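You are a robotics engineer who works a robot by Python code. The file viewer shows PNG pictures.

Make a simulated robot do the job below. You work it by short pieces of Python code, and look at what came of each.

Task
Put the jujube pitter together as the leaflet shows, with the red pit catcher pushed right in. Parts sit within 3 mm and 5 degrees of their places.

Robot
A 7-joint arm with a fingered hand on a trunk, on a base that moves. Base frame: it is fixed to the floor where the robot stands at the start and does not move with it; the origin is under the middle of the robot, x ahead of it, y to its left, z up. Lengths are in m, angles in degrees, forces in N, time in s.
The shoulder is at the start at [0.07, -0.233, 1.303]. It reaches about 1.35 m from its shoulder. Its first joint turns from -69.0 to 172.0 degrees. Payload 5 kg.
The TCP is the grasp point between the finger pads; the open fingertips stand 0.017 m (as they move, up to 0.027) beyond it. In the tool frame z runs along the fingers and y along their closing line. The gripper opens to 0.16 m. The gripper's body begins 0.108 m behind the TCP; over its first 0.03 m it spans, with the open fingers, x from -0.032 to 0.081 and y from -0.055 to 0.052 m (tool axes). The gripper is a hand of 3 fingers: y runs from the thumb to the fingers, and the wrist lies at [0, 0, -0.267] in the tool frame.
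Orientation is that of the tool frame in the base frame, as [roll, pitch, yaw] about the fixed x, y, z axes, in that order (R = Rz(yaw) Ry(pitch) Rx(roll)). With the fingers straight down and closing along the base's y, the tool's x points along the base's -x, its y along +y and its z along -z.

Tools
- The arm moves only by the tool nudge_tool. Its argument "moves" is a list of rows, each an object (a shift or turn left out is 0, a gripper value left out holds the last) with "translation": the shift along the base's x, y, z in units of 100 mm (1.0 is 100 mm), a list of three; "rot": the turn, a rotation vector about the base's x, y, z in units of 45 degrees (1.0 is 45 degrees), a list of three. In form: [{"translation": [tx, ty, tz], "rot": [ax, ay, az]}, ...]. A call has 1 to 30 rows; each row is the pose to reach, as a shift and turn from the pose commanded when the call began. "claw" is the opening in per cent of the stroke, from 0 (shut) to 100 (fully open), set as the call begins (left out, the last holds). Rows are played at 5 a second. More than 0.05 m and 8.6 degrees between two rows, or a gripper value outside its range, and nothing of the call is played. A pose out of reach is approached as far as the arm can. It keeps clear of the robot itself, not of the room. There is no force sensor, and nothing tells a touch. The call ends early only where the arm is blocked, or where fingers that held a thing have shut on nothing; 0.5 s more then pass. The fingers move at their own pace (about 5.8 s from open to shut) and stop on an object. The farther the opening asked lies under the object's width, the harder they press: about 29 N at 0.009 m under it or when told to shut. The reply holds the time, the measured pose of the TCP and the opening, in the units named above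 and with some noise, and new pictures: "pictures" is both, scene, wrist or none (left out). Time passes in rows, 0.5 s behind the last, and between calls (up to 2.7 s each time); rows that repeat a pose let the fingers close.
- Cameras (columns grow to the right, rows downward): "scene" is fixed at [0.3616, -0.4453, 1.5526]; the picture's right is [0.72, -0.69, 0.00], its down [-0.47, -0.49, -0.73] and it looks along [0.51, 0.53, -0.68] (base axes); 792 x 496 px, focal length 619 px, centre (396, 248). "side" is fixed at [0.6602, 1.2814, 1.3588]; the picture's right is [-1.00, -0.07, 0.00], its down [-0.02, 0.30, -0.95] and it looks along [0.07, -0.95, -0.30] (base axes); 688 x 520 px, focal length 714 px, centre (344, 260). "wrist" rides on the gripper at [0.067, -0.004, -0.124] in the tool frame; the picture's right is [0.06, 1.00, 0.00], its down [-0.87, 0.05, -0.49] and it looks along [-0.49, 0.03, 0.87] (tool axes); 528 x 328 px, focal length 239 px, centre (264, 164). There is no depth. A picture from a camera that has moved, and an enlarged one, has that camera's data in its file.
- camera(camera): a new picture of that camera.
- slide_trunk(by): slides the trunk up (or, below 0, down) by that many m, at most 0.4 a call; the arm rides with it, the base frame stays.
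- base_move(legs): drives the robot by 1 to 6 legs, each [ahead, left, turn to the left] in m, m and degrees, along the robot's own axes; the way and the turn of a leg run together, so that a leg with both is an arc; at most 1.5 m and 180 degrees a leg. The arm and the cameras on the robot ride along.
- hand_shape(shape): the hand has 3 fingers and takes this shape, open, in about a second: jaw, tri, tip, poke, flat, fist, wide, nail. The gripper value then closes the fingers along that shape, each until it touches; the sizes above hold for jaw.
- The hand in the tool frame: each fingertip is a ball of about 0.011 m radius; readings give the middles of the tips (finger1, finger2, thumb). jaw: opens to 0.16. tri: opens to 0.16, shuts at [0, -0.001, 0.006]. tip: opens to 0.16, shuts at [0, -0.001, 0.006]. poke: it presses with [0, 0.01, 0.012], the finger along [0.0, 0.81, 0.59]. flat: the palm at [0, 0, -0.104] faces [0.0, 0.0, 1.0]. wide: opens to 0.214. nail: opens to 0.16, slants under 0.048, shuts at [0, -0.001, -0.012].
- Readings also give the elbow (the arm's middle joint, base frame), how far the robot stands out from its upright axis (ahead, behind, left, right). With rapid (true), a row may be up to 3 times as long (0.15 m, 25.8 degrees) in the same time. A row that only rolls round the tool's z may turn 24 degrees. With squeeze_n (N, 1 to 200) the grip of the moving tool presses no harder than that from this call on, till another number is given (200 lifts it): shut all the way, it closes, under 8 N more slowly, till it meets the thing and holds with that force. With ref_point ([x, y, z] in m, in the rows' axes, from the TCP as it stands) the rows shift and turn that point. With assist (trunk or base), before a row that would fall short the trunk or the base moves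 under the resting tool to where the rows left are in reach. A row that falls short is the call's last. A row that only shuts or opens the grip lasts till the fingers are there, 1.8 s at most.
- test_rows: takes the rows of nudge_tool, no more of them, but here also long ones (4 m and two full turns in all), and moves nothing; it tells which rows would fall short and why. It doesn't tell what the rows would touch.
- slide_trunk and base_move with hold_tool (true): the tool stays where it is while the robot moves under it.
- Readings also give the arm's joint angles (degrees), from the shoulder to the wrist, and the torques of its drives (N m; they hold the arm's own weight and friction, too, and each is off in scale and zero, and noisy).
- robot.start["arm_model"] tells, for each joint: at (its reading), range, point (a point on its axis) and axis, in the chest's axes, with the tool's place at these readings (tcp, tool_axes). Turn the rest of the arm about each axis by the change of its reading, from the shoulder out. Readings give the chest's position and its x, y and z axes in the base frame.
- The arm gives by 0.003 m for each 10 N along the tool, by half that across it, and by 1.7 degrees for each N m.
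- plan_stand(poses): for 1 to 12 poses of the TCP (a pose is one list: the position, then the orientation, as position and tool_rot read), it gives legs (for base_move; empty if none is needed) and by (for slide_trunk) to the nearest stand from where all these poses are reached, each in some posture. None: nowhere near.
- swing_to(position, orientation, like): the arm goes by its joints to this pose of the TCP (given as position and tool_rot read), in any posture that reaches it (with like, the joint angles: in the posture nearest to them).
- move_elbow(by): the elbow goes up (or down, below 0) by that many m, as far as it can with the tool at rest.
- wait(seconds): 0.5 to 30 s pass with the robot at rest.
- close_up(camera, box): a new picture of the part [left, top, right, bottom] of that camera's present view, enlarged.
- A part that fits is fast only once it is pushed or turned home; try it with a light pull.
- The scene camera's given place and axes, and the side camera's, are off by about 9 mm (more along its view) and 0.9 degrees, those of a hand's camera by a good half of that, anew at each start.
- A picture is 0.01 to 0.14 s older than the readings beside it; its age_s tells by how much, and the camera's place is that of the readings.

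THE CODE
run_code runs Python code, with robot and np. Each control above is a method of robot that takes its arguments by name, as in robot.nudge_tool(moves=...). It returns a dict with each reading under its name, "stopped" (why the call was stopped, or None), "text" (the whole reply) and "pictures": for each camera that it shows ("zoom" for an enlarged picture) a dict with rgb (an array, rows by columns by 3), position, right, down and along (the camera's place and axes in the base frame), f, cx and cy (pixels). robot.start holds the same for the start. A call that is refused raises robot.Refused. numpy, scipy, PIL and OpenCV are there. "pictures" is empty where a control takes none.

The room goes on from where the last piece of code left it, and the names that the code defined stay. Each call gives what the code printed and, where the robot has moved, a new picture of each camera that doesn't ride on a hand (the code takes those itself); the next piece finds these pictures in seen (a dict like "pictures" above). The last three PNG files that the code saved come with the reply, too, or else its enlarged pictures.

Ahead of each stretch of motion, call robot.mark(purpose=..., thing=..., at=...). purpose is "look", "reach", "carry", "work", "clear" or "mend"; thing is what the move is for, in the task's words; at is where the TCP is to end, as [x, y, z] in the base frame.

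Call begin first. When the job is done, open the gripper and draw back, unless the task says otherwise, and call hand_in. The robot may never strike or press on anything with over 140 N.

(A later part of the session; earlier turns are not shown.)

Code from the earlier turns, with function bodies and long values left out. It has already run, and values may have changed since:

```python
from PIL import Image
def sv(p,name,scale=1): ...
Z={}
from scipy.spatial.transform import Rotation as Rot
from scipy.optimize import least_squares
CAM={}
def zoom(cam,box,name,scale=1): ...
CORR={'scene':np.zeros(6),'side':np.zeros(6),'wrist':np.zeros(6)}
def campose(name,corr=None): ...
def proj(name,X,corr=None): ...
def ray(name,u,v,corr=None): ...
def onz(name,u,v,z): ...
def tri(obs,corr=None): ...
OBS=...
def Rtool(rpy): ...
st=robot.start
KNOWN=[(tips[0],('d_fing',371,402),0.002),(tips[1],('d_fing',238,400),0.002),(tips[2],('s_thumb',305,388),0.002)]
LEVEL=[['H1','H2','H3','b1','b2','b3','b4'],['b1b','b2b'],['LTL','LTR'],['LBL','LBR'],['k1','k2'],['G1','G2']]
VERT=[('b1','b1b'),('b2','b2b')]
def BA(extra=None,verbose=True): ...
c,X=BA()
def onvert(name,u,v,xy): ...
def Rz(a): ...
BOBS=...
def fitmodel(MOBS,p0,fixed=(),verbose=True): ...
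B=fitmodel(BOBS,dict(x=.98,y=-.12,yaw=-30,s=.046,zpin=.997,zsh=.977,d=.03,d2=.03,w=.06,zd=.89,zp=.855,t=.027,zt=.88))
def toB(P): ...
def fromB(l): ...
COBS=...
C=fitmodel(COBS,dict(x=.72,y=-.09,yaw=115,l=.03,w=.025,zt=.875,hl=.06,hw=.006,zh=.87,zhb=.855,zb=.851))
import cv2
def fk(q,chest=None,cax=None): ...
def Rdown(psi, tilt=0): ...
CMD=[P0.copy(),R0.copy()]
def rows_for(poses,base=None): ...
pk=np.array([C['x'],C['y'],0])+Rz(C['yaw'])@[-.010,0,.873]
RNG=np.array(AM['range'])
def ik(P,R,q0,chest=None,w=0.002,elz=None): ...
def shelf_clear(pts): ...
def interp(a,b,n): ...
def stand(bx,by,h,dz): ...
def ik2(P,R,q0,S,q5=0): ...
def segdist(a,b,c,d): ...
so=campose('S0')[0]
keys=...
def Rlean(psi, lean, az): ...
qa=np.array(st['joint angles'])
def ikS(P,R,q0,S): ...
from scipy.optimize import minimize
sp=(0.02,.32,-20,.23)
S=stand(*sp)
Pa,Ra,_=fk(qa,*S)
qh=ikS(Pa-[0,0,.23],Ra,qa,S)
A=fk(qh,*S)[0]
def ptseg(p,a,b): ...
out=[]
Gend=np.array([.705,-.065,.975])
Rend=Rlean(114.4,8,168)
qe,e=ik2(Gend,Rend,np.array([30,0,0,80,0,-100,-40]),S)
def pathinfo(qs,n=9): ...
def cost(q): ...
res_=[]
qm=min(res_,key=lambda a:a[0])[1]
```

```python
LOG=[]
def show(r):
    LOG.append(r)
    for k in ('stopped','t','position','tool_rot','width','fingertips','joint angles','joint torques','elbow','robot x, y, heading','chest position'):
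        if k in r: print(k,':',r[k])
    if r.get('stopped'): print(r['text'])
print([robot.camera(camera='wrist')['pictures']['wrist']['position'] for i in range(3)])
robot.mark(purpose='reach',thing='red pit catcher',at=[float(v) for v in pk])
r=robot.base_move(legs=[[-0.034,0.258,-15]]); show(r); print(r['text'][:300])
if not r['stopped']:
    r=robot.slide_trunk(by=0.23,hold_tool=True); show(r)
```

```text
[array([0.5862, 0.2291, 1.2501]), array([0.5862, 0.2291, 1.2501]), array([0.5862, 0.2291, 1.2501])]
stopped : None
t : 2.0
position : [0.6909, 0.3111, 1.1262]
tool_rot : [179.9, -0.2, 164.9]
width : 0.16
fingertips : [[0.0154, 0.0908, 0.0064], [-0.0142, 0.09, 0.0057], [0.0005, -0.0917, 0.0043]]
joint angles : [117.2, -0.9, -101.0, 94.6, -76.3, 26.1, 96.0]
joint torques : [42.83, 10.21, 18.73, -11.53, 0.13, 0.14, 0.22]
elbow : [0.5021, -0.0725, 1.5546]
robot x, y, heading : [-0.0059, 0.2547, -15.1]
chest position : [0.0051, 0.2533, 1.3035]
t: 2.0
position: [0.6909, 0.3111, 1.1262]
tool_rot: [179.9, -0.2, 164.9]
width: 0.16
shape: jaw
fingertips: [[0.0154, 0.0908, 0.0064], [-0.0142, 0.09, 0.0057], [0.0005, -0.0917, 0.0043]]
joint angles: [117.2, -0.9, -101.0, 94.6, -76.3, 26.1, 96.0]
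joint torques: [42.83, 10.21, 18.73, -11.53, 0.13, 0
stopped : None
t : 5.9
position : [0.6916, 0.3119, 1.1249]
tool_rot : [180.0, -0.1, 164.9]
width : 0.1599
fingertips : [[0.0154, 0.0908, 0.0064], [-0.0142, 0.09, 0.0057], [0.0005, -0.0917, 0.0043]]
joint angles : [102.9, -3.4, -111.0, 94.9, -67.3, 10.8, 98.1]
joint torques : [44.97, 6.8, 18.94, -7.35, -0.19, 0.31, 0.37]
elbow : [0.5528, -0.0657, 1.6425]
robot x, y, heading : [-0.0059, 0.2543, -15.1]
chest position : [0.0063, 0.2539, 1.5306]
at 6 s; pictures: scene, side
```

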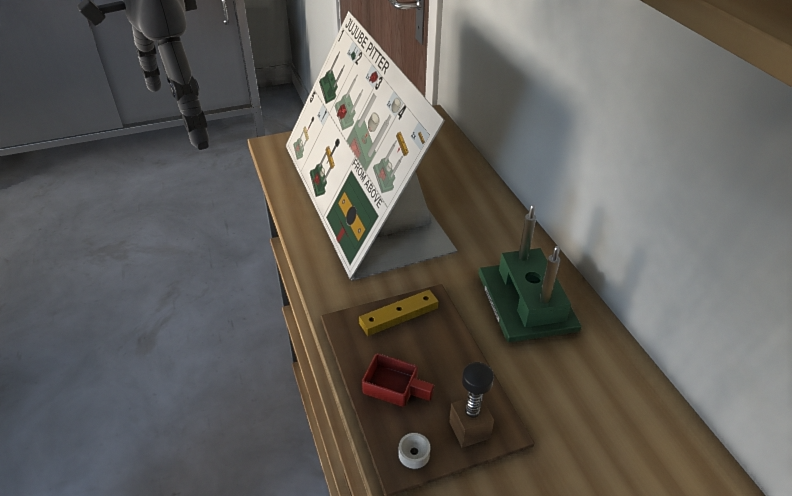

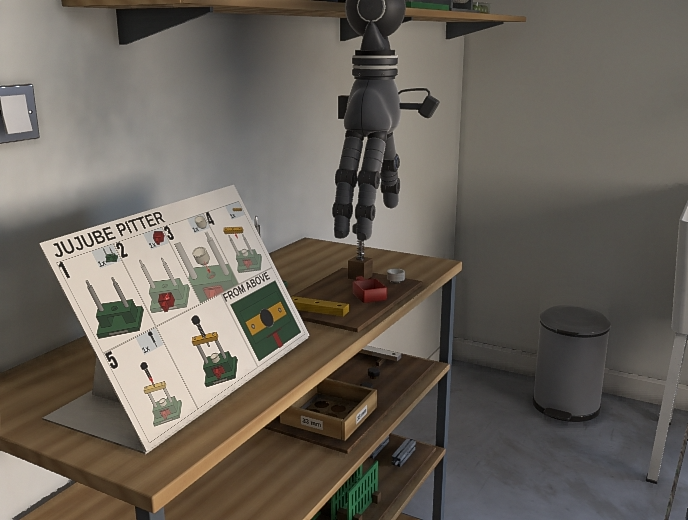

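```python
from PIL import ImageDraw
SIZE={'scene':(792,496),'side':(688,520),'wrist':(528,328)}
def snap(cam,name):
    p=robot.camera(camera=cam)['pictures'][cam];Z[name]=p;CAM[name]=cam;return p
def zoomat(cam,full,P,name,k=6,save=False,scale=1):
    w,h=SIZE[cam];u,v=proj(full,P);bw,bh=w/k,h/k
    l=float(np.clip(u-bw/2,0,w-bw));t=float(np.clip(v-bh/2,0,h-bh))
    p=robot.close_up(camera=cam,box=[int(round(l)),int(round(t)),int(round(l+bw)),int(round(t+bh))])['pictures']['zoom'];Z[name]=p;CAM[name]=cam
    if save: sv(p,name+'.png',scale)
    return p
def sheet(items,fn,half=40,sc=3,cols=5,gain=1.3):
    n=len(items);W=2*half*sc;im=Image.new('RGB',(W*min(cols,n),W*((n+cols-1)//cols)))
    for i,(lab,name,uv) in enumerate(items):
        a=np.clip(np.asarray(Z[name]['rgb']).astype(float)*gain,0,255).astype(np.uint8)
        c=Image.fromarray(a).transform((W,W),Image.AFFINE,(1/sc,0,uv[0]-half,0,1/sc,uv[1]-half),Image.BICUBIC)
        d=ImageDraw.Draw(c);m=W/2
        for s_ in (-1,1): d.line([m+s_*4,m,m+s_*14,m],fill=(0,255,255));d.line([m,m+s_*4,m,m+s_*14],fill=(0,255,255))
        d.text((3,3),lab,fill=(255,255,0));d.rectangle([0,0,W-1,W-1],outline=(0,0,0));im.paste(c,(W*(i%cols),W*(i//cols)))
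    im.save(fn)
WPOSE={}
def wrist_set(tag,feats):
    snap('wrist',tag);WPOSE[tag]=LOG[-1];items=[]
    for k,P in feats.items():
        u,v=proj(tag,P);o,R=campose(tag)
        if 6<u<522 and 6<v<322 and (P-o)@R[:,2]>0:
            zoomat('wrist',tag,P,tag+'_'+k,k=4);items.append((k,tag+'_'+k,proj(tag+'_'+k,P)))
    return items
it1=wrist_set('w1',{k:X[k] for k in ('H1','H2','H3','b1','b3','LBR','LBL','G1','G2','G3','G4','F1')})
sheet(it1,'sh.png')
snap('scene','s1');snap('side','d1')
r=LOG[-1];P1=np.array(r['position'])
zoomat('side','d1',P1+[0,0,.05],'d1h',k=3.5,save=True);zoomat('scene','s1',P1+[0,0,.05],'s1h',k=3.3,save=True)
S=(np.array(r['chest position']),np.array(r['chest axes']));qh=np.array(r['joint angles'])
print(fk(qh,*S)[0]-P1)
qe,e=ik2(Gend,Rend,np.array([30,0,0,80,0,-100,-40]),S);print(qe,e)
bd=[(a+12,b-12) for a,b in RNG];bd[4]=(-62,62);bd[5]=(-95,95)
s=minimize(cost,np.array([60,10,-80,100,-50,-60,60.]),bounds=bd,method='L-BFGS-B',options=dict(maxiter=60,eps=.05));qm=s.x
print(np.round(qm),pathinfo([qh,qm,qe]))
for a,b in ((qh,qm),(qm,qe)):
    for t in np.linspace(0,1,7):
        p,R,pts=fk(a+(b-a)*t,*S)
        print('  ',round(t,1),p,'z',np.round(R[:,2],2),'psi',round(np.degrees(np.arctan2(R[1,0],R[0,0]))),'el',np.round(pts[3],2),'wr',np.round(pts[5],2),'tips',np.round(p+R@[0,.1,.01],2),np.round(p+R@[0,-.1,.01],2))
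```

```text
[-0.0035  0.0023  0.0047]
[  16.9801   -1.9197   -9.2266  103.8573   -0.     -112.9348  -30.0395] 3.414495988203699e-10
[ 42.  21. -69. 113. -62. -95.  77.] (np.float64(0.6783472541450035), 2.264115462340448, [np.float64(0.09335038410507653), np.float64(0.10634020454069679)])
   0.0 [0.6881 0.3142 1.1296] z [ 0. -0. -1.] psi 165 el [ 0.55 -0.06  1.64] wr [0.69 0.31 1.4 ] tips [0.71 0.41 1.12] [0.66 0.22 1.12]
   0.2 [0.6988 0.3492 1.0903] z [ 0.15  0.14 -0.98] psi 166 el [ 0.56 -0.1   1.55] wr [0.66 0.31 1.35] tips [0.72 0.45 1.1 ] [0.68 0.25 1.06]
   0.3 [0.7148 0.3646 1.0683] z [ 0.32  0.24 -0.92] psi 162 el [ 0.54 -0.14  1.45] wr [0.63 0.3  1.31] tips [0.74 0.46 1.09] [0.7  0.27 1.03]
   0.5 [0.7334 0.3501 1.0554] z [ 0.49  0.25 -0.84] psi 154 el [ 0.51 -0.17  1.36] wr [0.6  0.28 1.28] tips [0.76 0.44 1.09] [0.71 0.27 1.01]
   0.7 [0.7464 0.3008 1.0435] z [ 0.64  0.17 -0.75] psi 142 el [ 0.46 -0.2   1.27] wr [0.58 0.26 1.24] tips [0.79 0.38 1.08] [0.72 0.22 0.99]
   0.8 [0.7428 0.2192 1.0285] z [ 0.74 -0.02 -0.68] psi 129 el [ 0.39 -0.23  1.2 ] wr [0.55 0.22 1.21] tips [0.79 0.3  1.07] [0.71 0.14 0.98]
   1.0 [0.7121 0.1146 1.0122] z [ 0.75 -0.27 -0.6 ] psi 115 el [ 0.32 -0.25  1.14] wr [0.51 0.19 1.17] tips [0.78 0.18 1.05] [0.66 0.04 0.96]
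   0.0 [0.7121 0.1146 1.0122] z [ 0.75 -0.27 -0.6 ] psi 115 el [ 0.32 -0.25  1.14] wr [0.51 0.19 1.17] tips [0.78 0.18 1.05] [0.66 0.04 0.96]
   0.2 [0.7482 0.1146 1.0519] z [ 0.72 -0.31 -0.62] psi 113 el [ 0.31 -0.21  1.11] wr [0.56 0.2  1.22] tips [0.82 0.18 1.09] [0.69 0.05 1.01]
   0.3 [0.7721 0.0921 1.0765] z [ 0.65 -0.34 -0.68] psi 111 el [ 0.29 -0.17  1.08] wr [0.6  0.18 1.26] tips [0.85 0.15 1.11] [0.71 0.03 1.03]
   0.5 [0.7812 0.0543 1.0808] z [ 0.54 -0.35 -0.76] psi 112 el [ 0.28 -0.13  1.06] wr [0.64 0.15 1.28] tips [0.86 0.1  1.1 ] [ 0.71 -0.    1.04]
   0.7 [0.7733 0.01   1.0634] z [ 0.41 -0.3  -0.86] psi 113 el [ 0.26 -0.09  1.04] wr [0.66 0.09 1.29] tips [0.86 0.05 1.08] [ 0.69 -0.04  1.03]
   0.8 [ 0.7477 -0.0322  1.0265] z [ 0.27 -0.19 -0.94] psi 114 el [ 0.23 -0.05  1.02] wr [0.68 0.02 1.28] tips [0.84 0.01 1.03] [ 0.66 -0.08  1.  ]
   1.0 [ 0.705 -0.065  0.975] z [ 0.14 -0.03 -0.99] psi 114 el [ 0.21 -0.01  1.01] wr [ 0.67 -0.06  1.24] tips [ 0.8  -0.02  0.98] [ 0.62 -0.11  0.95]
at 6 s; pictures: sh.png, d1h.png, s1h.png
```

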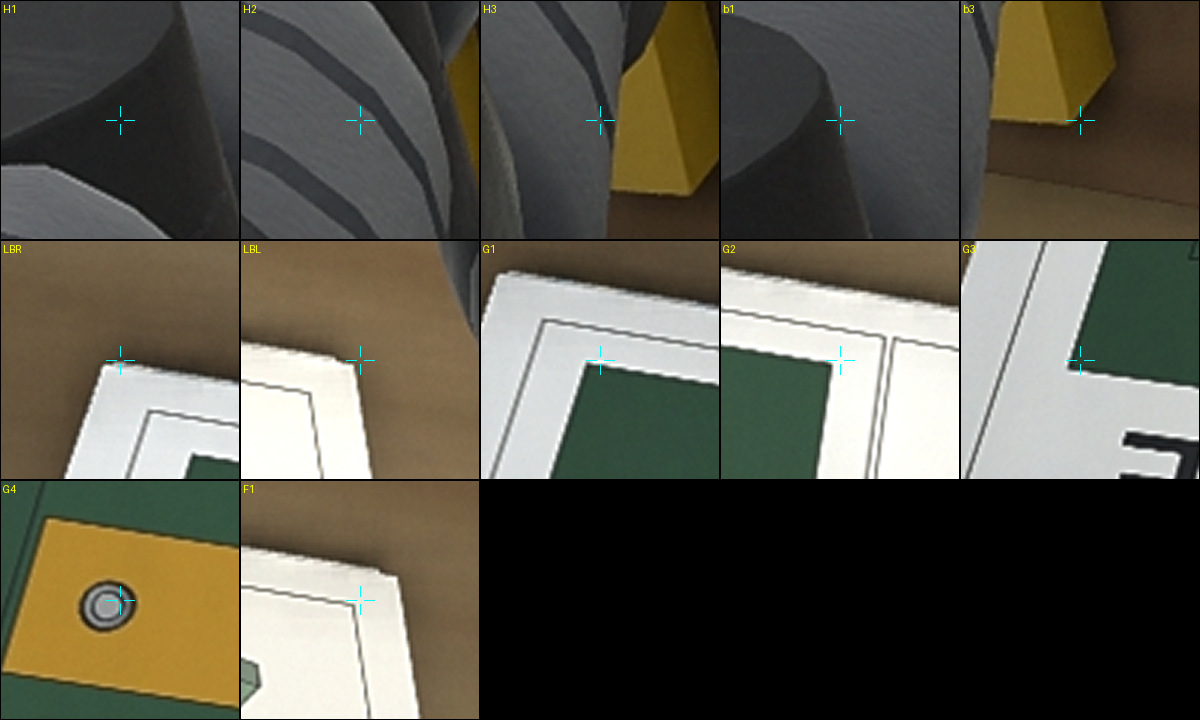

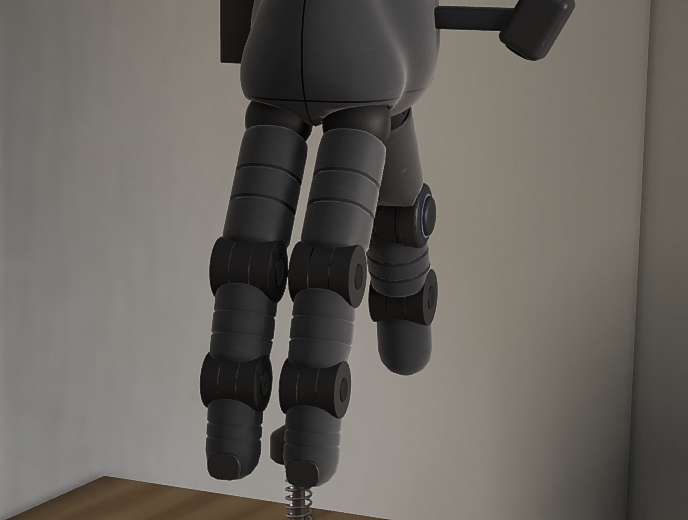

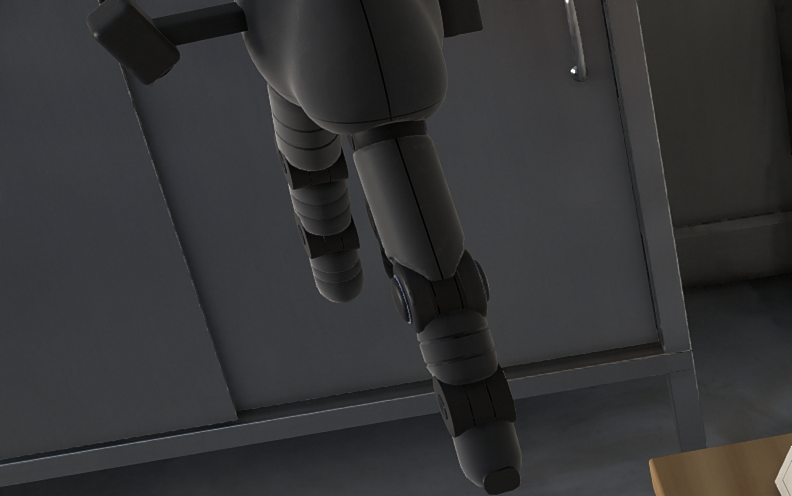

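```python
def addobs(items,picks,half=40,sc=3,cols=5):
    W=2*half*sc
    for i,(lab,name,uv) in enumerate(items):
        if lab in picks:
            x,y=picks[lab];x-=W*(i%cols)+W/2;y-=W*(i//cols)+W/2
            assert abs(x)<W/2 and abs(y)<W/2,lab
            OBS.setdefault(lab,[]);OBS[lab]=[o for o in OBS[lab] if o[0]!=name]+[(name,uv[0]+x/sc,uv[1]+y/sc)]
addobs(it1,{'b3':(1071,124),'LBR':(103,364),'LBL':(353,363),'G1':(586,363),'G2':(833,364),'G3':(1067,369),'G4':(107,606),'F1':(354,605)})
def rpy(R): return [float(v) for v in Rot.from_matrix(R).as_euler('xyz',degrees=True)]
def fl(a): return [float(v) for v in a]
pm,Rm,_=fk(qm,*S)
robot.mark(purpose='reach',thing='red pit catcher',at=fl(pk))
r=robot.swing_to(position=fl(pm+[.003,-.002,-.004]),orientation=rpy(Rm),like=fl(qm)); show(r)
if np.abs(np.array(r['joint angles'])-qm).max()<15:
    it2=wrist_set('w2',{k:X[k] for k in ('H1','H2','H3','b1','b2','b3','b4','k1','k2','LBR','G1','pinR')})
    sv(Z['w2'],'w2.png',2)
    r=robot.swing_to(position=fl(Gend),orientation=rpy(Rend),like=fl(qe)); show(r)
    it3=wrist_set('w3',{k:X[k] for k in ('H1','H2','H3','b1','b2','b3','b4','k1','k2','LBR','G1','pinR')})
    sv(Z['w3'],'w3.png',2)
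    sheet(it2+it3,'sh.png')
```

```text
stopped : None
t : 11.8
position : [0.7157, 0.1128, 1.0087]
tool_rot : [145.4, 42.8, 115.3]
width : 0.16
fingertips : [[0.0154, 0.0908, 0.0064], [-0.0142, 0.09, 0.0057], [0.0005, -0.0917, 0.0043]]
joint angles : [42.5, 21.5, -70.7, 112.6, -61.6, -94.7, 77.6]
joint torques : [33.64, 1.96, 14.62, 9.29, 1.03, -0.96, 0.17]
elbow : [0.3195, -0.2517, 1.1464]
robot x, y, heading : [-0.0059, 0.2543, -15.1]
chest position : [0.0037, 0.2512, 1.5329]
stopped : None
t : 15.4
position : [0.7043, -0.0636, 0.9751]
tool_rot : [173.4, 4.7, 114.1]
width : 0.16
fingertips : [[0.0154, 0.0908, 0.0064], [-0.0142, 0.09, 0.0057], [0.0005, -0.0917, 0.0043]]
joint angles : [16.8, -2.0, -9.4, 104.2, -0.2, -113.0, -29.7]
joint torques : [29.0, -3.12, 0.66, 13.57, -0.16, 0.53, 0.28]
elbow : [0.2023, -0.0134, 1.0088]
robot x, y, heading : [-0.0059, 0.2543, -15.1]
chest position : [0.0026, 0.2526, 1.5326]
at 15 s; pictures: scene, side, w2.png, w3.png, sh.png
```

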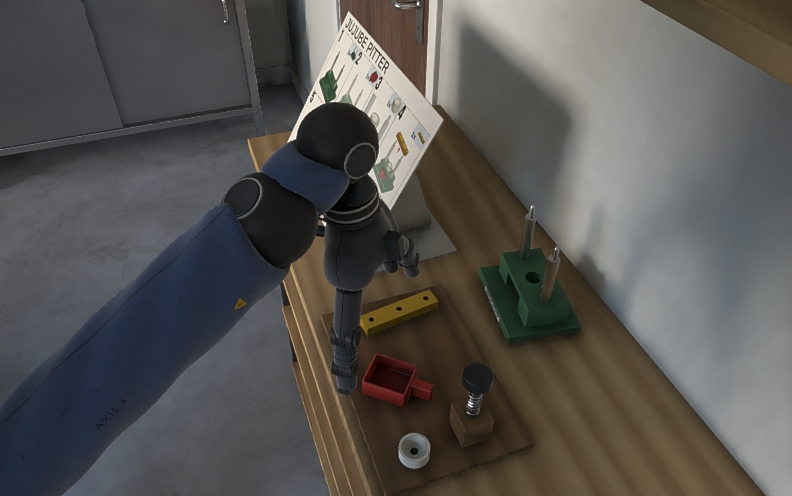

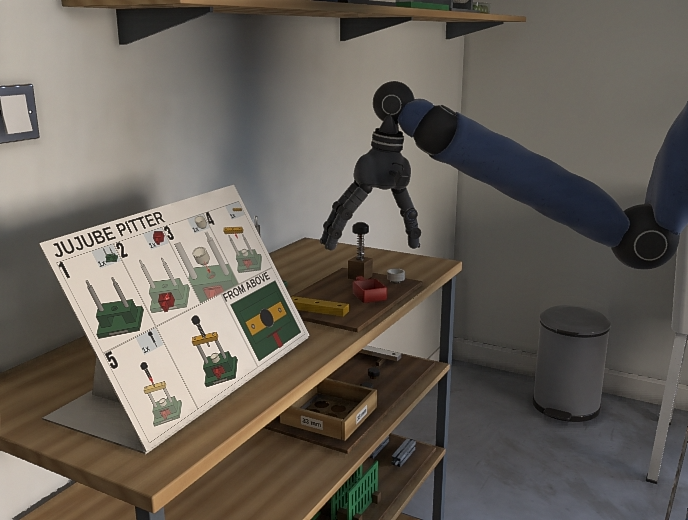

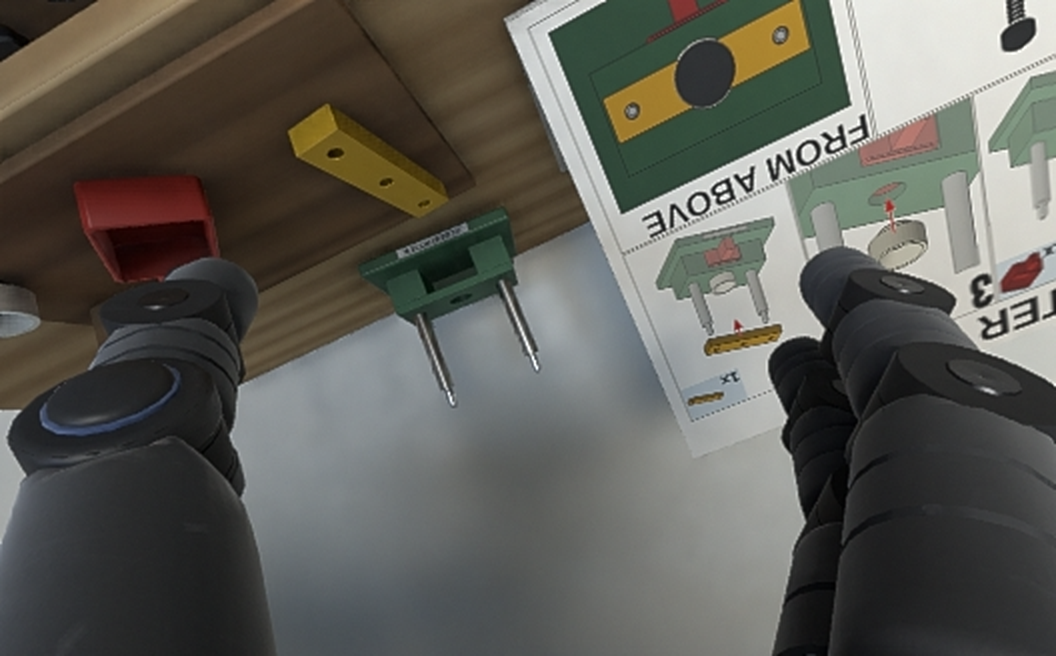

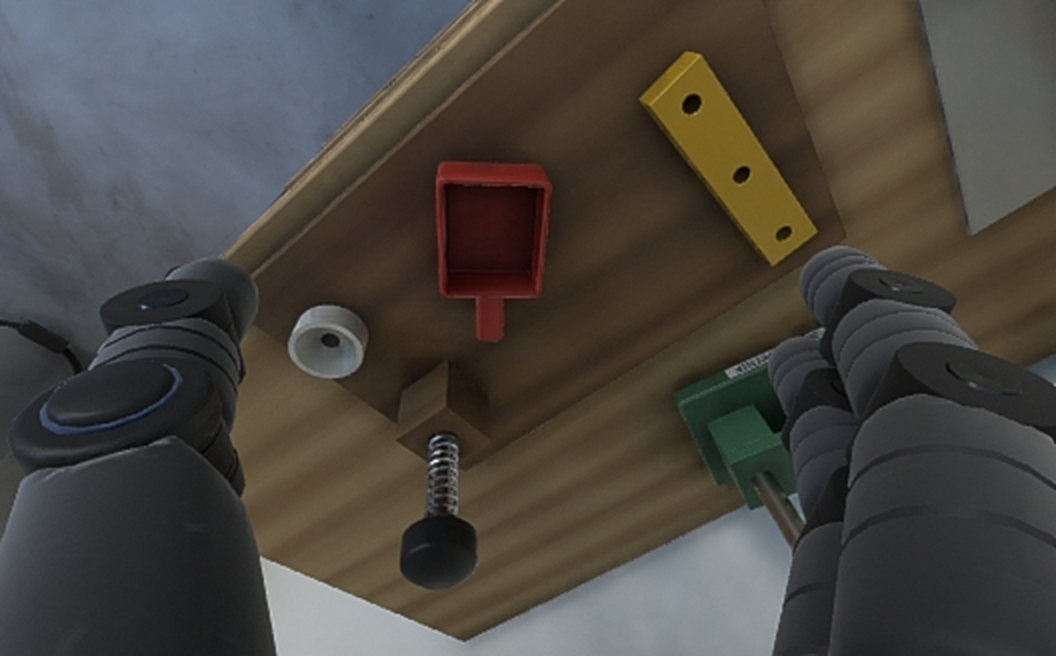

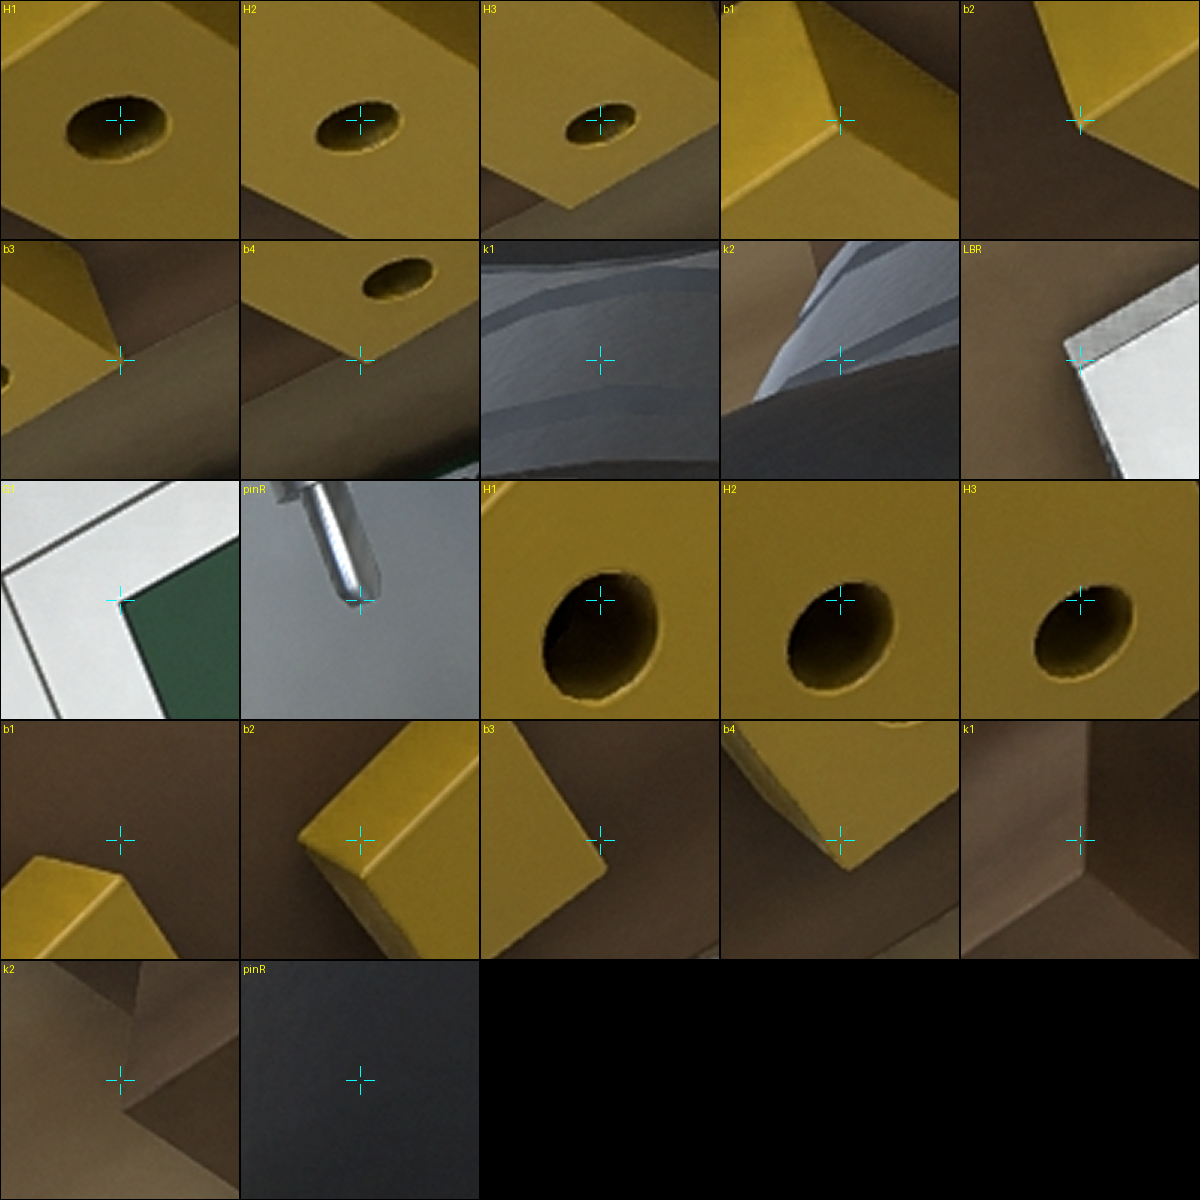

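```python
def addobs(items,picks,half=40,sc=3,cols=5):
    W=2*half*sc
    for x,y in picks:
        i=int(y//W)*cols+int(x//W);lab,name,uv=items[i]
        x-=W*(i%cols)+W/2;y-=W*(i//cols)+W/2
        OBS.setdefault(lab,[]);OBS[lab]=[o for o in OBS[lab] if o[0]!=name]+[(name,uv[0]+x/sc,uv[1]+y/sc)]
addobs(it2+it3,[(118,129),(359,128),(601,124),(838,127),(1080,127),(123,364),(367,364),(1079,370),(119,604),(365,601),(601,637),(841,637),(1084,633),(122,875),(361,877),(608,869),(849,872),(1085,872),(122,1112)])
VIEW={}
def vtag(name):
    if CAM[name]!='wrist': return None
    t=name.split('_')[0]; return 'w0' if t in('w','W0') else t
_cp={}
def campose(name,corr=None):
    p=Z[name]; cc=(corr or CORR); c=cc[CAM[name]]
    t=vtag(name)
    if t in cc: c=c+cc[t]
    if name not in _cp or _cp[name][0] is not p:
        R=np.array([p['right'],p['down'],p['along']]).T
        u,_,vt=np.linalg.svd(R); _cp[name]=(p,u@vt)
    R=_cp[name][1]
    return np.array(p['position'])+R@c[:3], R@cv2.Rodrigues(np.array(c[3:],float))[0]
def BA(extra=None,verbose=True):
    names=[k for k in OBS if len(OBS[k])>1]; X0=np.array([tri(OBS[k])[0] for k in names])
    tags=sorted({vtag(o[0]) for k in names for o in OBS[k]}-{None}); cams=['scene','side','wrist']+tags; n=6*len(cams)
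    def unpack(x): return {k:x[6*i:6*i+6] for i,k in enumerate(cams)},dict(zip(names,x[n:].reshape(-1,3)))
    def res(x):
        c,X=unpack(x); r=[]
        for k in names:
            for nm,u,v in OBS[k]: r+=list((proj(nm,X[k],c)-[u,v])/(0.8))
        for P,(nm,u,v),s in KNOWN:
            d=np.linalg.norm(P-Z[nm]['position']); r+=list((proj(nm,P,c)-[u,v])*d/Z[nm]['f']/s)
        for g in LEVEL:
            z=np.array([X[k][2] for k in g if k in X]); r+=list((z-z.mean())/0.0002)
        for a,b in VERT: r+=list((X[a]-X[b])[:2]/0.0002)
        for k,s in (('scene',1),('side',1),('wrist',.55)):
            r+=list(c[k][:3]/(np.array([.005,.005,.008])*s))+list(c[k][3:]/(np.radians(.6)*s))
        for k in tags: r+=list(c[k][:3]/.0003)+list(c[k][3:]/np.radians(.07))
        if extra: r+=list(extra(c,X))
        return np.array(r)
    x0=np.r_[np.concatenate([CORR.get(k,np.zeros(6)) for k in cams]),X0.ravel()]
    s=least_squares(res,x0,loss='soft_l1',f_scale=2,x_scale=0.001,max_nfev=25)
    c,X=unpack(s.x)
    if verbose:
        for k in c: print(k,np.round(c[k][:3]*1000,2),np.round(np.degrees(c[k][3:]),3))
        for k in names: print(k,X[k],'max res',round(max(np.abs(proj(nm,X[k],c)-[u,v]).max() for nm,u,v in OBS[k]),1))
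        Cv=np.linalg.inv(s.jac.T@s.jac); print('sd first pt',np.sqrt(np.diag(Cv))[n:n+3],'wrist',np.sqrt(np.diag(Cv))[12:15])
    return c,X
c,X=BA(); CORR.update(c)
B=fitmodel(BOBS,B); C=fitmodel(COBS,C)
zoom('wrist',[160,70,330,180],'w3_red',2)
snap('side','d3');zoomat('side','d3',np.array(r['position'])+[0,0,.06],'d3h',k=4,save=True,scale=1.5)
```

```text
scene [ 0.71 -1.82  0.45] [0.903 0.745 0.365]
side [ 4.17  1.84 -2.9 ] [-0.048 -0.249  0.078]
wrist [ 1.6  -2.14  2.74] [-0.36   0.203  0.069]
w0 [-0.2   0.04 -0.26] [-0.048 -0.038 -0.028]
w1 [0.23 0.01 0.18] [-0.01   0.122  0.003]
w2 [-0.11  0.16  0.01] [-0.028 -0.042 -0.012]
w3 [ 0.1  -0.24  0.07] [ 0.079 -0.006  0.041]
H1 [0.7648 0.0096 0.8654] max res 0.8
H2 [ 0.8088 -0.0037  0.8655] max res 0.9
H3 [ 0.8529 -0.0172  0.8655] max res 0.8
b1 [0.7555 0.0268 0.8654] max res 1.2
b2 [0.7476 0.0002 0.8654] max res 0.6
b1b [0.7556 0.0268 0.8501] max res 0.7
b2b [0.7476 0.0002 0.8501] max res 0.6
b3 [ 0.8701 -0.008   0.8653] max res 0.5
b4 [ 0.8618 -0.0345  0.8655] max res 1.4
k1 [ 0.7266 -0.1791  0.8916] max res 1.3
k2 [ 0.71   -0.2151  0.8917] max res 0.7
LTL [1.1125 0.4388 1.106 ] max res 0.5
LTR [0.9483 0.0515 1.1061] max res 0.5
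LBL [0.9743 0.4981 0.8455] max res 0.8
LBR [0.8103 0.1107 0.8455] max res 1.5
G1 [0.823  0.1242 0.8574] max res 0.7
G2 [0.8751 0.2469 0.8573] max res 0.8
G3 [0.87   0.1039 0.9461] max res 0.7
G4 [0.8576 0.1374 0.9036] max res 0.3
F1 [0.9737 0.4881 0.8517] max res 0.5
pinR [ 0.9539 -0.1573  0.997 ] max res 0.8
k1b [ 0.7265 -0.179   0.8502] max res 0.6
sd first pt [0.0007 0.0009 0.0007] wrist [0.0009 0.0008 0.0007]
{'x': 0.9792, 'y': -0.1192, 'yaw': -33.6725, 's': 0.0461, 'zpin': 0.9968, 'zsh': 0.9757, 'd': 0.0296, 'd2': 0.0347, 'w': 0.0617, 'zd': 0.8945, 'zp': 0.8573, 't': 0.0272, 'zt': 0.8863}
[ 0.6 -0.1 -0.3  0.1  0.1  0.1  0.1 -0.2 -0.2  0.2 -0.5  0.4 -0.3  0.1  0.6 -0.7  0.9 -0.3  0.2 -0.2 -1.1 -0.3  0.1  0.3 -0.6  0.2 -0.2  0.4  0.2
  0.2  0.6 -0.3 -0.1  0.1]
{'x': 0.711, 'y': -0.0854, 'yaw': 114.471, 'l': 0.0302, 'w': 0.0249, 'zt': 0.8767, 'hl': 0.0595, 'hw': 0.0064, 'zh': 0.8742, 'zhb': 0.8543, 'zb': 0.8503}
[-2.6  4.6 -0.2  0.4  1.4  0.2 -0.2 -1.5  1.5  2.5  0.4 -0.8  0.6 -1.5 -1.  -0.7  0.1  0.2  0.1  0.2 -1.4 -0.1 -1.7  0.7  0.8  0.7 -3.  -0.7 -2.6
 -1.5  1.9  0.3 -0.8 -0.1 -1.1 -0.1]
w3_red (328, 528, 3) 713.4 320.7 280.3
at 15 s; pictures: w3_red.png, d3h.png
```

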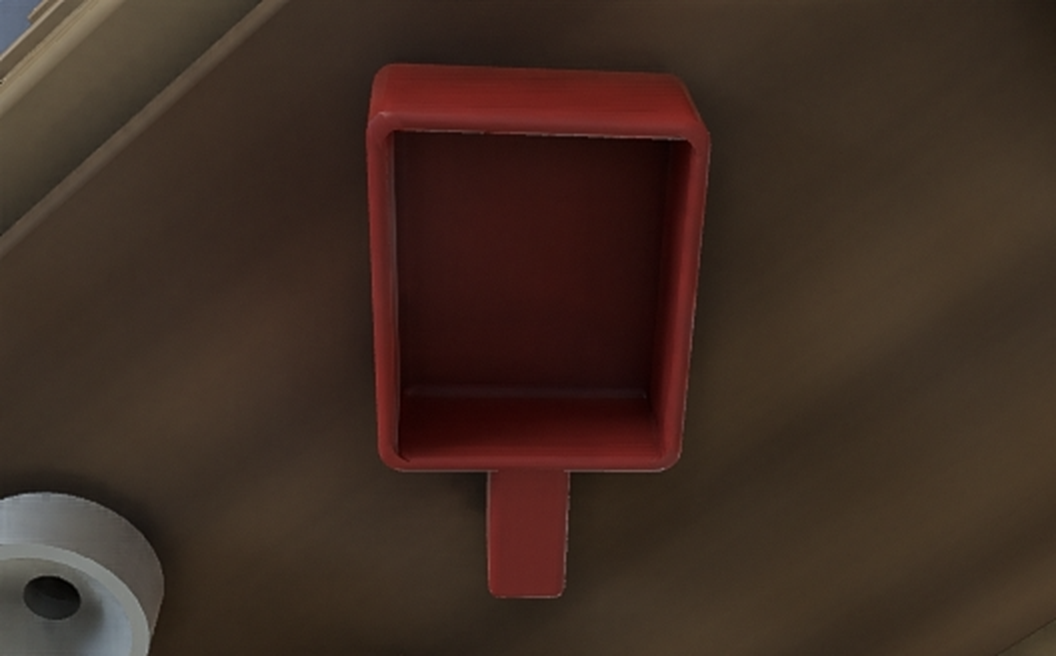

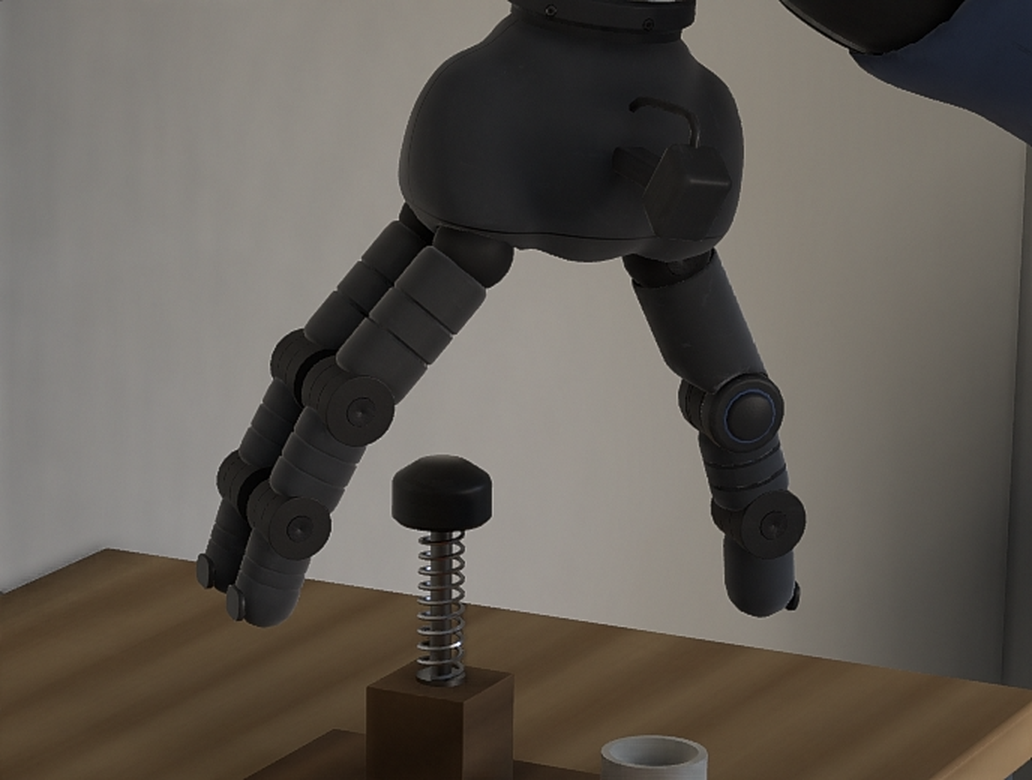

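```python
def toC(P): return Rz(-C['yaw'])@(np.array(P)-[C['x'],C['y'],0])
for nm,uv in [('L front',(367,140)),('L rear',(378,450)),('R front',(710,150)),('R rear',(681,450)),('rear',(440,471)),('rear2',(620,471)),('front in',(420,131)),('front in2',(660,138))]:
    print(nm,toC(onz('w3_red',uv[0]/2,uv[1]/2,C['zt']-.0005)))
def cmd_probe():
    T=np.array(LOG[-1]['fingertips']);acc=[]
    for d in np.arange(-.00045,.0005,.0001):
        t=robot.test_rows(moves=[{'translation':[d*10]*3,'rot':[0,0,0]}])
        acc.append(np.array(t['fingertips at the last pose, as now bent (base frame)'])-d)
    W=np.mean(acc,0);return W-(CMD[0]+T@CMD[1].T)
CMD[:]=[Gend.copy(),Rend.copy()]
print(cmd_probe())
from scipy.interpolate import PchipInterpolator
from scipy.spatial.transform import Slerp
def path(way,n=None,v=.025,w=7.0,ease=True):
    K=[tuple(CMD)]+[(np.array(p,float),R) for p,R in way]
    d=[max(np.linalg.norm(b[0]-a[0])/v,np.degrees(Rot.from_matrix(b[1]@a[1].T).magnitude())/w,1e-3) for a,b in zip(K[:-1],K[1:])]
    s=np.r_[0,np.cumsum(d)];f=PchipInterpolator(s,np.array([k[0] for k in K]));sl=Slerp(s,Rot.from_matrix([k[1] for k in K]))
    n=n or int(np.ceil(s[-1]*1.15))+1
    vel=np.ones(n)
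    if ease and n>=4: vel[0]=.5;vel[-1]=.35;vel[-2]=.7
    ts=np.clip(np.cumsum(vel)/vel.sum()*s[-1],0,s[-1])
    return [(f(t),sl(t).as_matrix()) for t in ts]
def go(poses,**kw):
    r=robot.nudge_tool(moves=rows_for(poses),**kw);show(r)
    if not r['stopped']: CMD[:]=[np.array(poses[-1][0]),poses[-1][1]]
    print('meas-cmd mm',np.round((np.array(r['position'])-CMD[0])*1000,1),'deg',np.round(np.degrees(Rot.from_matrix(Rtool(r['tool_rot'])@CMD[1].T).as_rotvec()),2))
    return r
pk=np.array([C['x'],C['y'],0])+Rz(C['yaw'])@[-.0115,0,.883]
Rc=Rdown(C['yaw']);Rb=Rdown(B['yaw'])
print(robot.test_rows(moves=rows_for([(pk+[0,0,.03],Rc),(pk,Rc),(pk+[0.005,0,.03],Rc),(pk+[.08,0.015,.045],Rdown(40)),(fromB([-.10,0,.915]),Rb),(fromB([-.058,0,.888]),Rb)]))['text'])
```

```text
L front [0.0267 0.0261 0.8762]
L rear [-0.0266  0.0264  0.8762]
R front [ 0.0268 -0.0258  0.8762]
R rear [-0.0265 -0.0258  0.8762]
rear [-0.0308  0.016   0.8762]
rear2 [-0.0308 -0.0153  0.8762]
front in [0.0283 0.0183 0.8762]
front in2 [ 0.0284 -0.0179  0.8762]
[[-0.0006 -0.0007  0.0002]
 [ 0.0004 -0.0007 -0.0003]
 [ 0.0001 -0.0005 -0.0006]]
every row is in reach
fingertips at the last pose, as now bent (base frame): [[0.893, -0.17, 0.882], [0.869, -0.154, 0.882], [0.982, -0.01, 0.883]]
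at 15 s; pictures: scene, side
```

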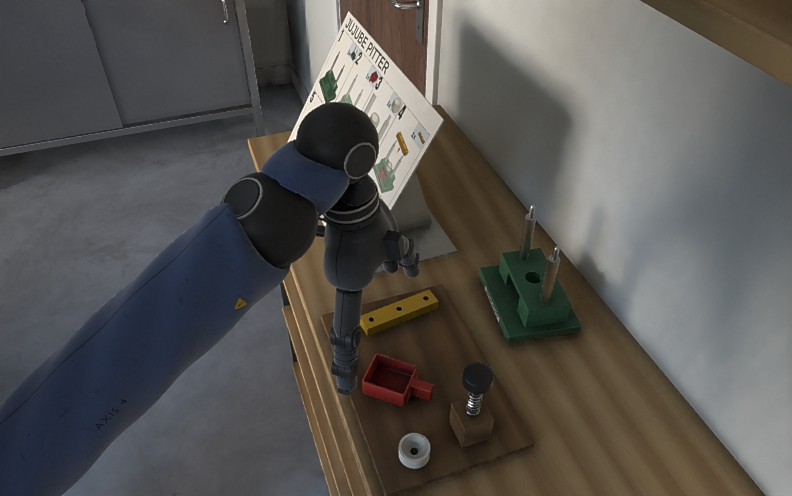

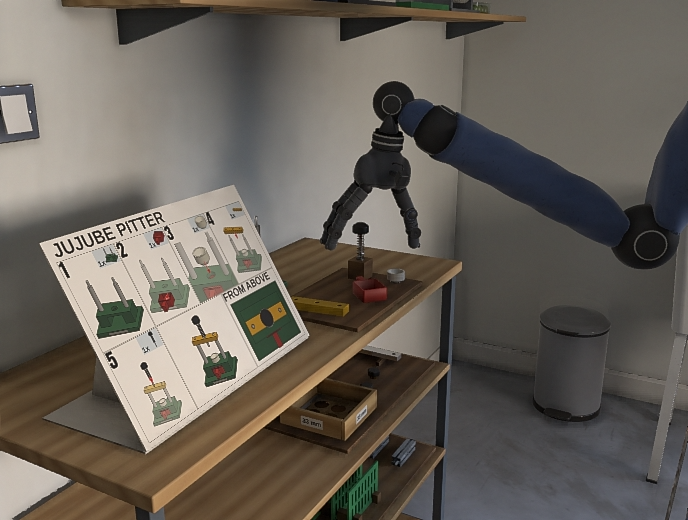

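```python
robot.mark(purpose='reach',thing='red pit catcher',at=fl(pk))
r=go(path([(pk+[-.001,.002,.035],Rc),(pk,Rc)],n=15),claw=42)
def overlay(name,segs,fn,scale=2,gain=1.3):
    a=np.clip(np.asarray(Z[name]['rgb']).astype(float)*gain,0,255).astype(np.uint8)
    im=Image.fromarray(a);im=im.resize((int(im.width*scale),int(im.height*scale)),Image.LANCZOS);d=ImageDraw.Draw(im)
    for pl_,col in segs:
        uv=proj(name,np.array(pl_))*scale
        if len(uv)==1: d.ellipse([uv[0,0]-2,uv[0,1]-2,uv[0,0]+2,uv[0,1]+2],fill=col)
        else: d.line([tuple(p) for p in uv],fill=col,width=1)
    im.save(fn)
def circ(c,rad,n=None):
    t=np.linspace(0,2*np.pi,48)
    if n is None: a,b=np.array([1,0,0.]),np.array([0,1,0.])
    else:
        n=n/np.linalg.norm(n);a=np.cross(n,[.1,.2,1]);a/=np.linalg.norm(a);b=np.cross(n,a)
    return np.array(c)+rad*(np.cos(t)[:,None]*a+np.sin(t)[:,None]*b)
def tipsW(r): return np.array(r['position'])+np.array(r['fingertips'])@Rtool(r['tool_rot']).T
def tipsegs(name,r): return [(circ(t,.011,t-campose(name)[0]),(0,255,255)) for t in tipsW(r)]
it4=wrist_set('w4',{k:X[k] for k in ('H1','H2','H3','b1','b2','b3','b4','k1','k2')})
snap('side','d4');snap('scene','s4')
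zoomat('side','d4',pk+[0,0,.02],'d4h',k=6);overlay('d4h',tipsegs('d4h',r),'a.png',1.5)
overlay('w4',tipsegs('w4',r),'b.png');sheet(it4,'sh.png')
print([toC(t) for t in tipsW(r)])
```

```text
stopped : None
t : 18.7
position : [0.7164, -0.096, 0.8834]
tool_rot : [-179.7, -0.1, 114.3]
width : 0.0674
fingertips : [[0.0156, 0.0444, 0.0051], [-0.0147, 0.0441, 0.0063], [0.0002, -0.0452, 0.0044]]
joint angles : [18.4, -2.1, -6.1, 91.4, -0.6, -109.9, -32.5]
joint torques : [31.48, -2.42, 1.55, 15.65, -0.16, 0.29, 0.21]
elbow : [0.2204, -0.0215, 1.0134]
robot x, y, heading : [-0.0059, 0.2543, -15.1]
chest position : [0.0028, 0.2524, 1.5327]
meas-cmd mm [ 0.7 -0.2  0.4] deg [-0.03  0.31 -0.17]
[array([ 0.0036, -0.0449,  0.8781]), array([-0.0267, -0.0445,  0.8768]), array([-0.0116,  0.0447,  0.8792])]
at 19 s; pictures: scene, side, a.png, b.png, sh.png
```

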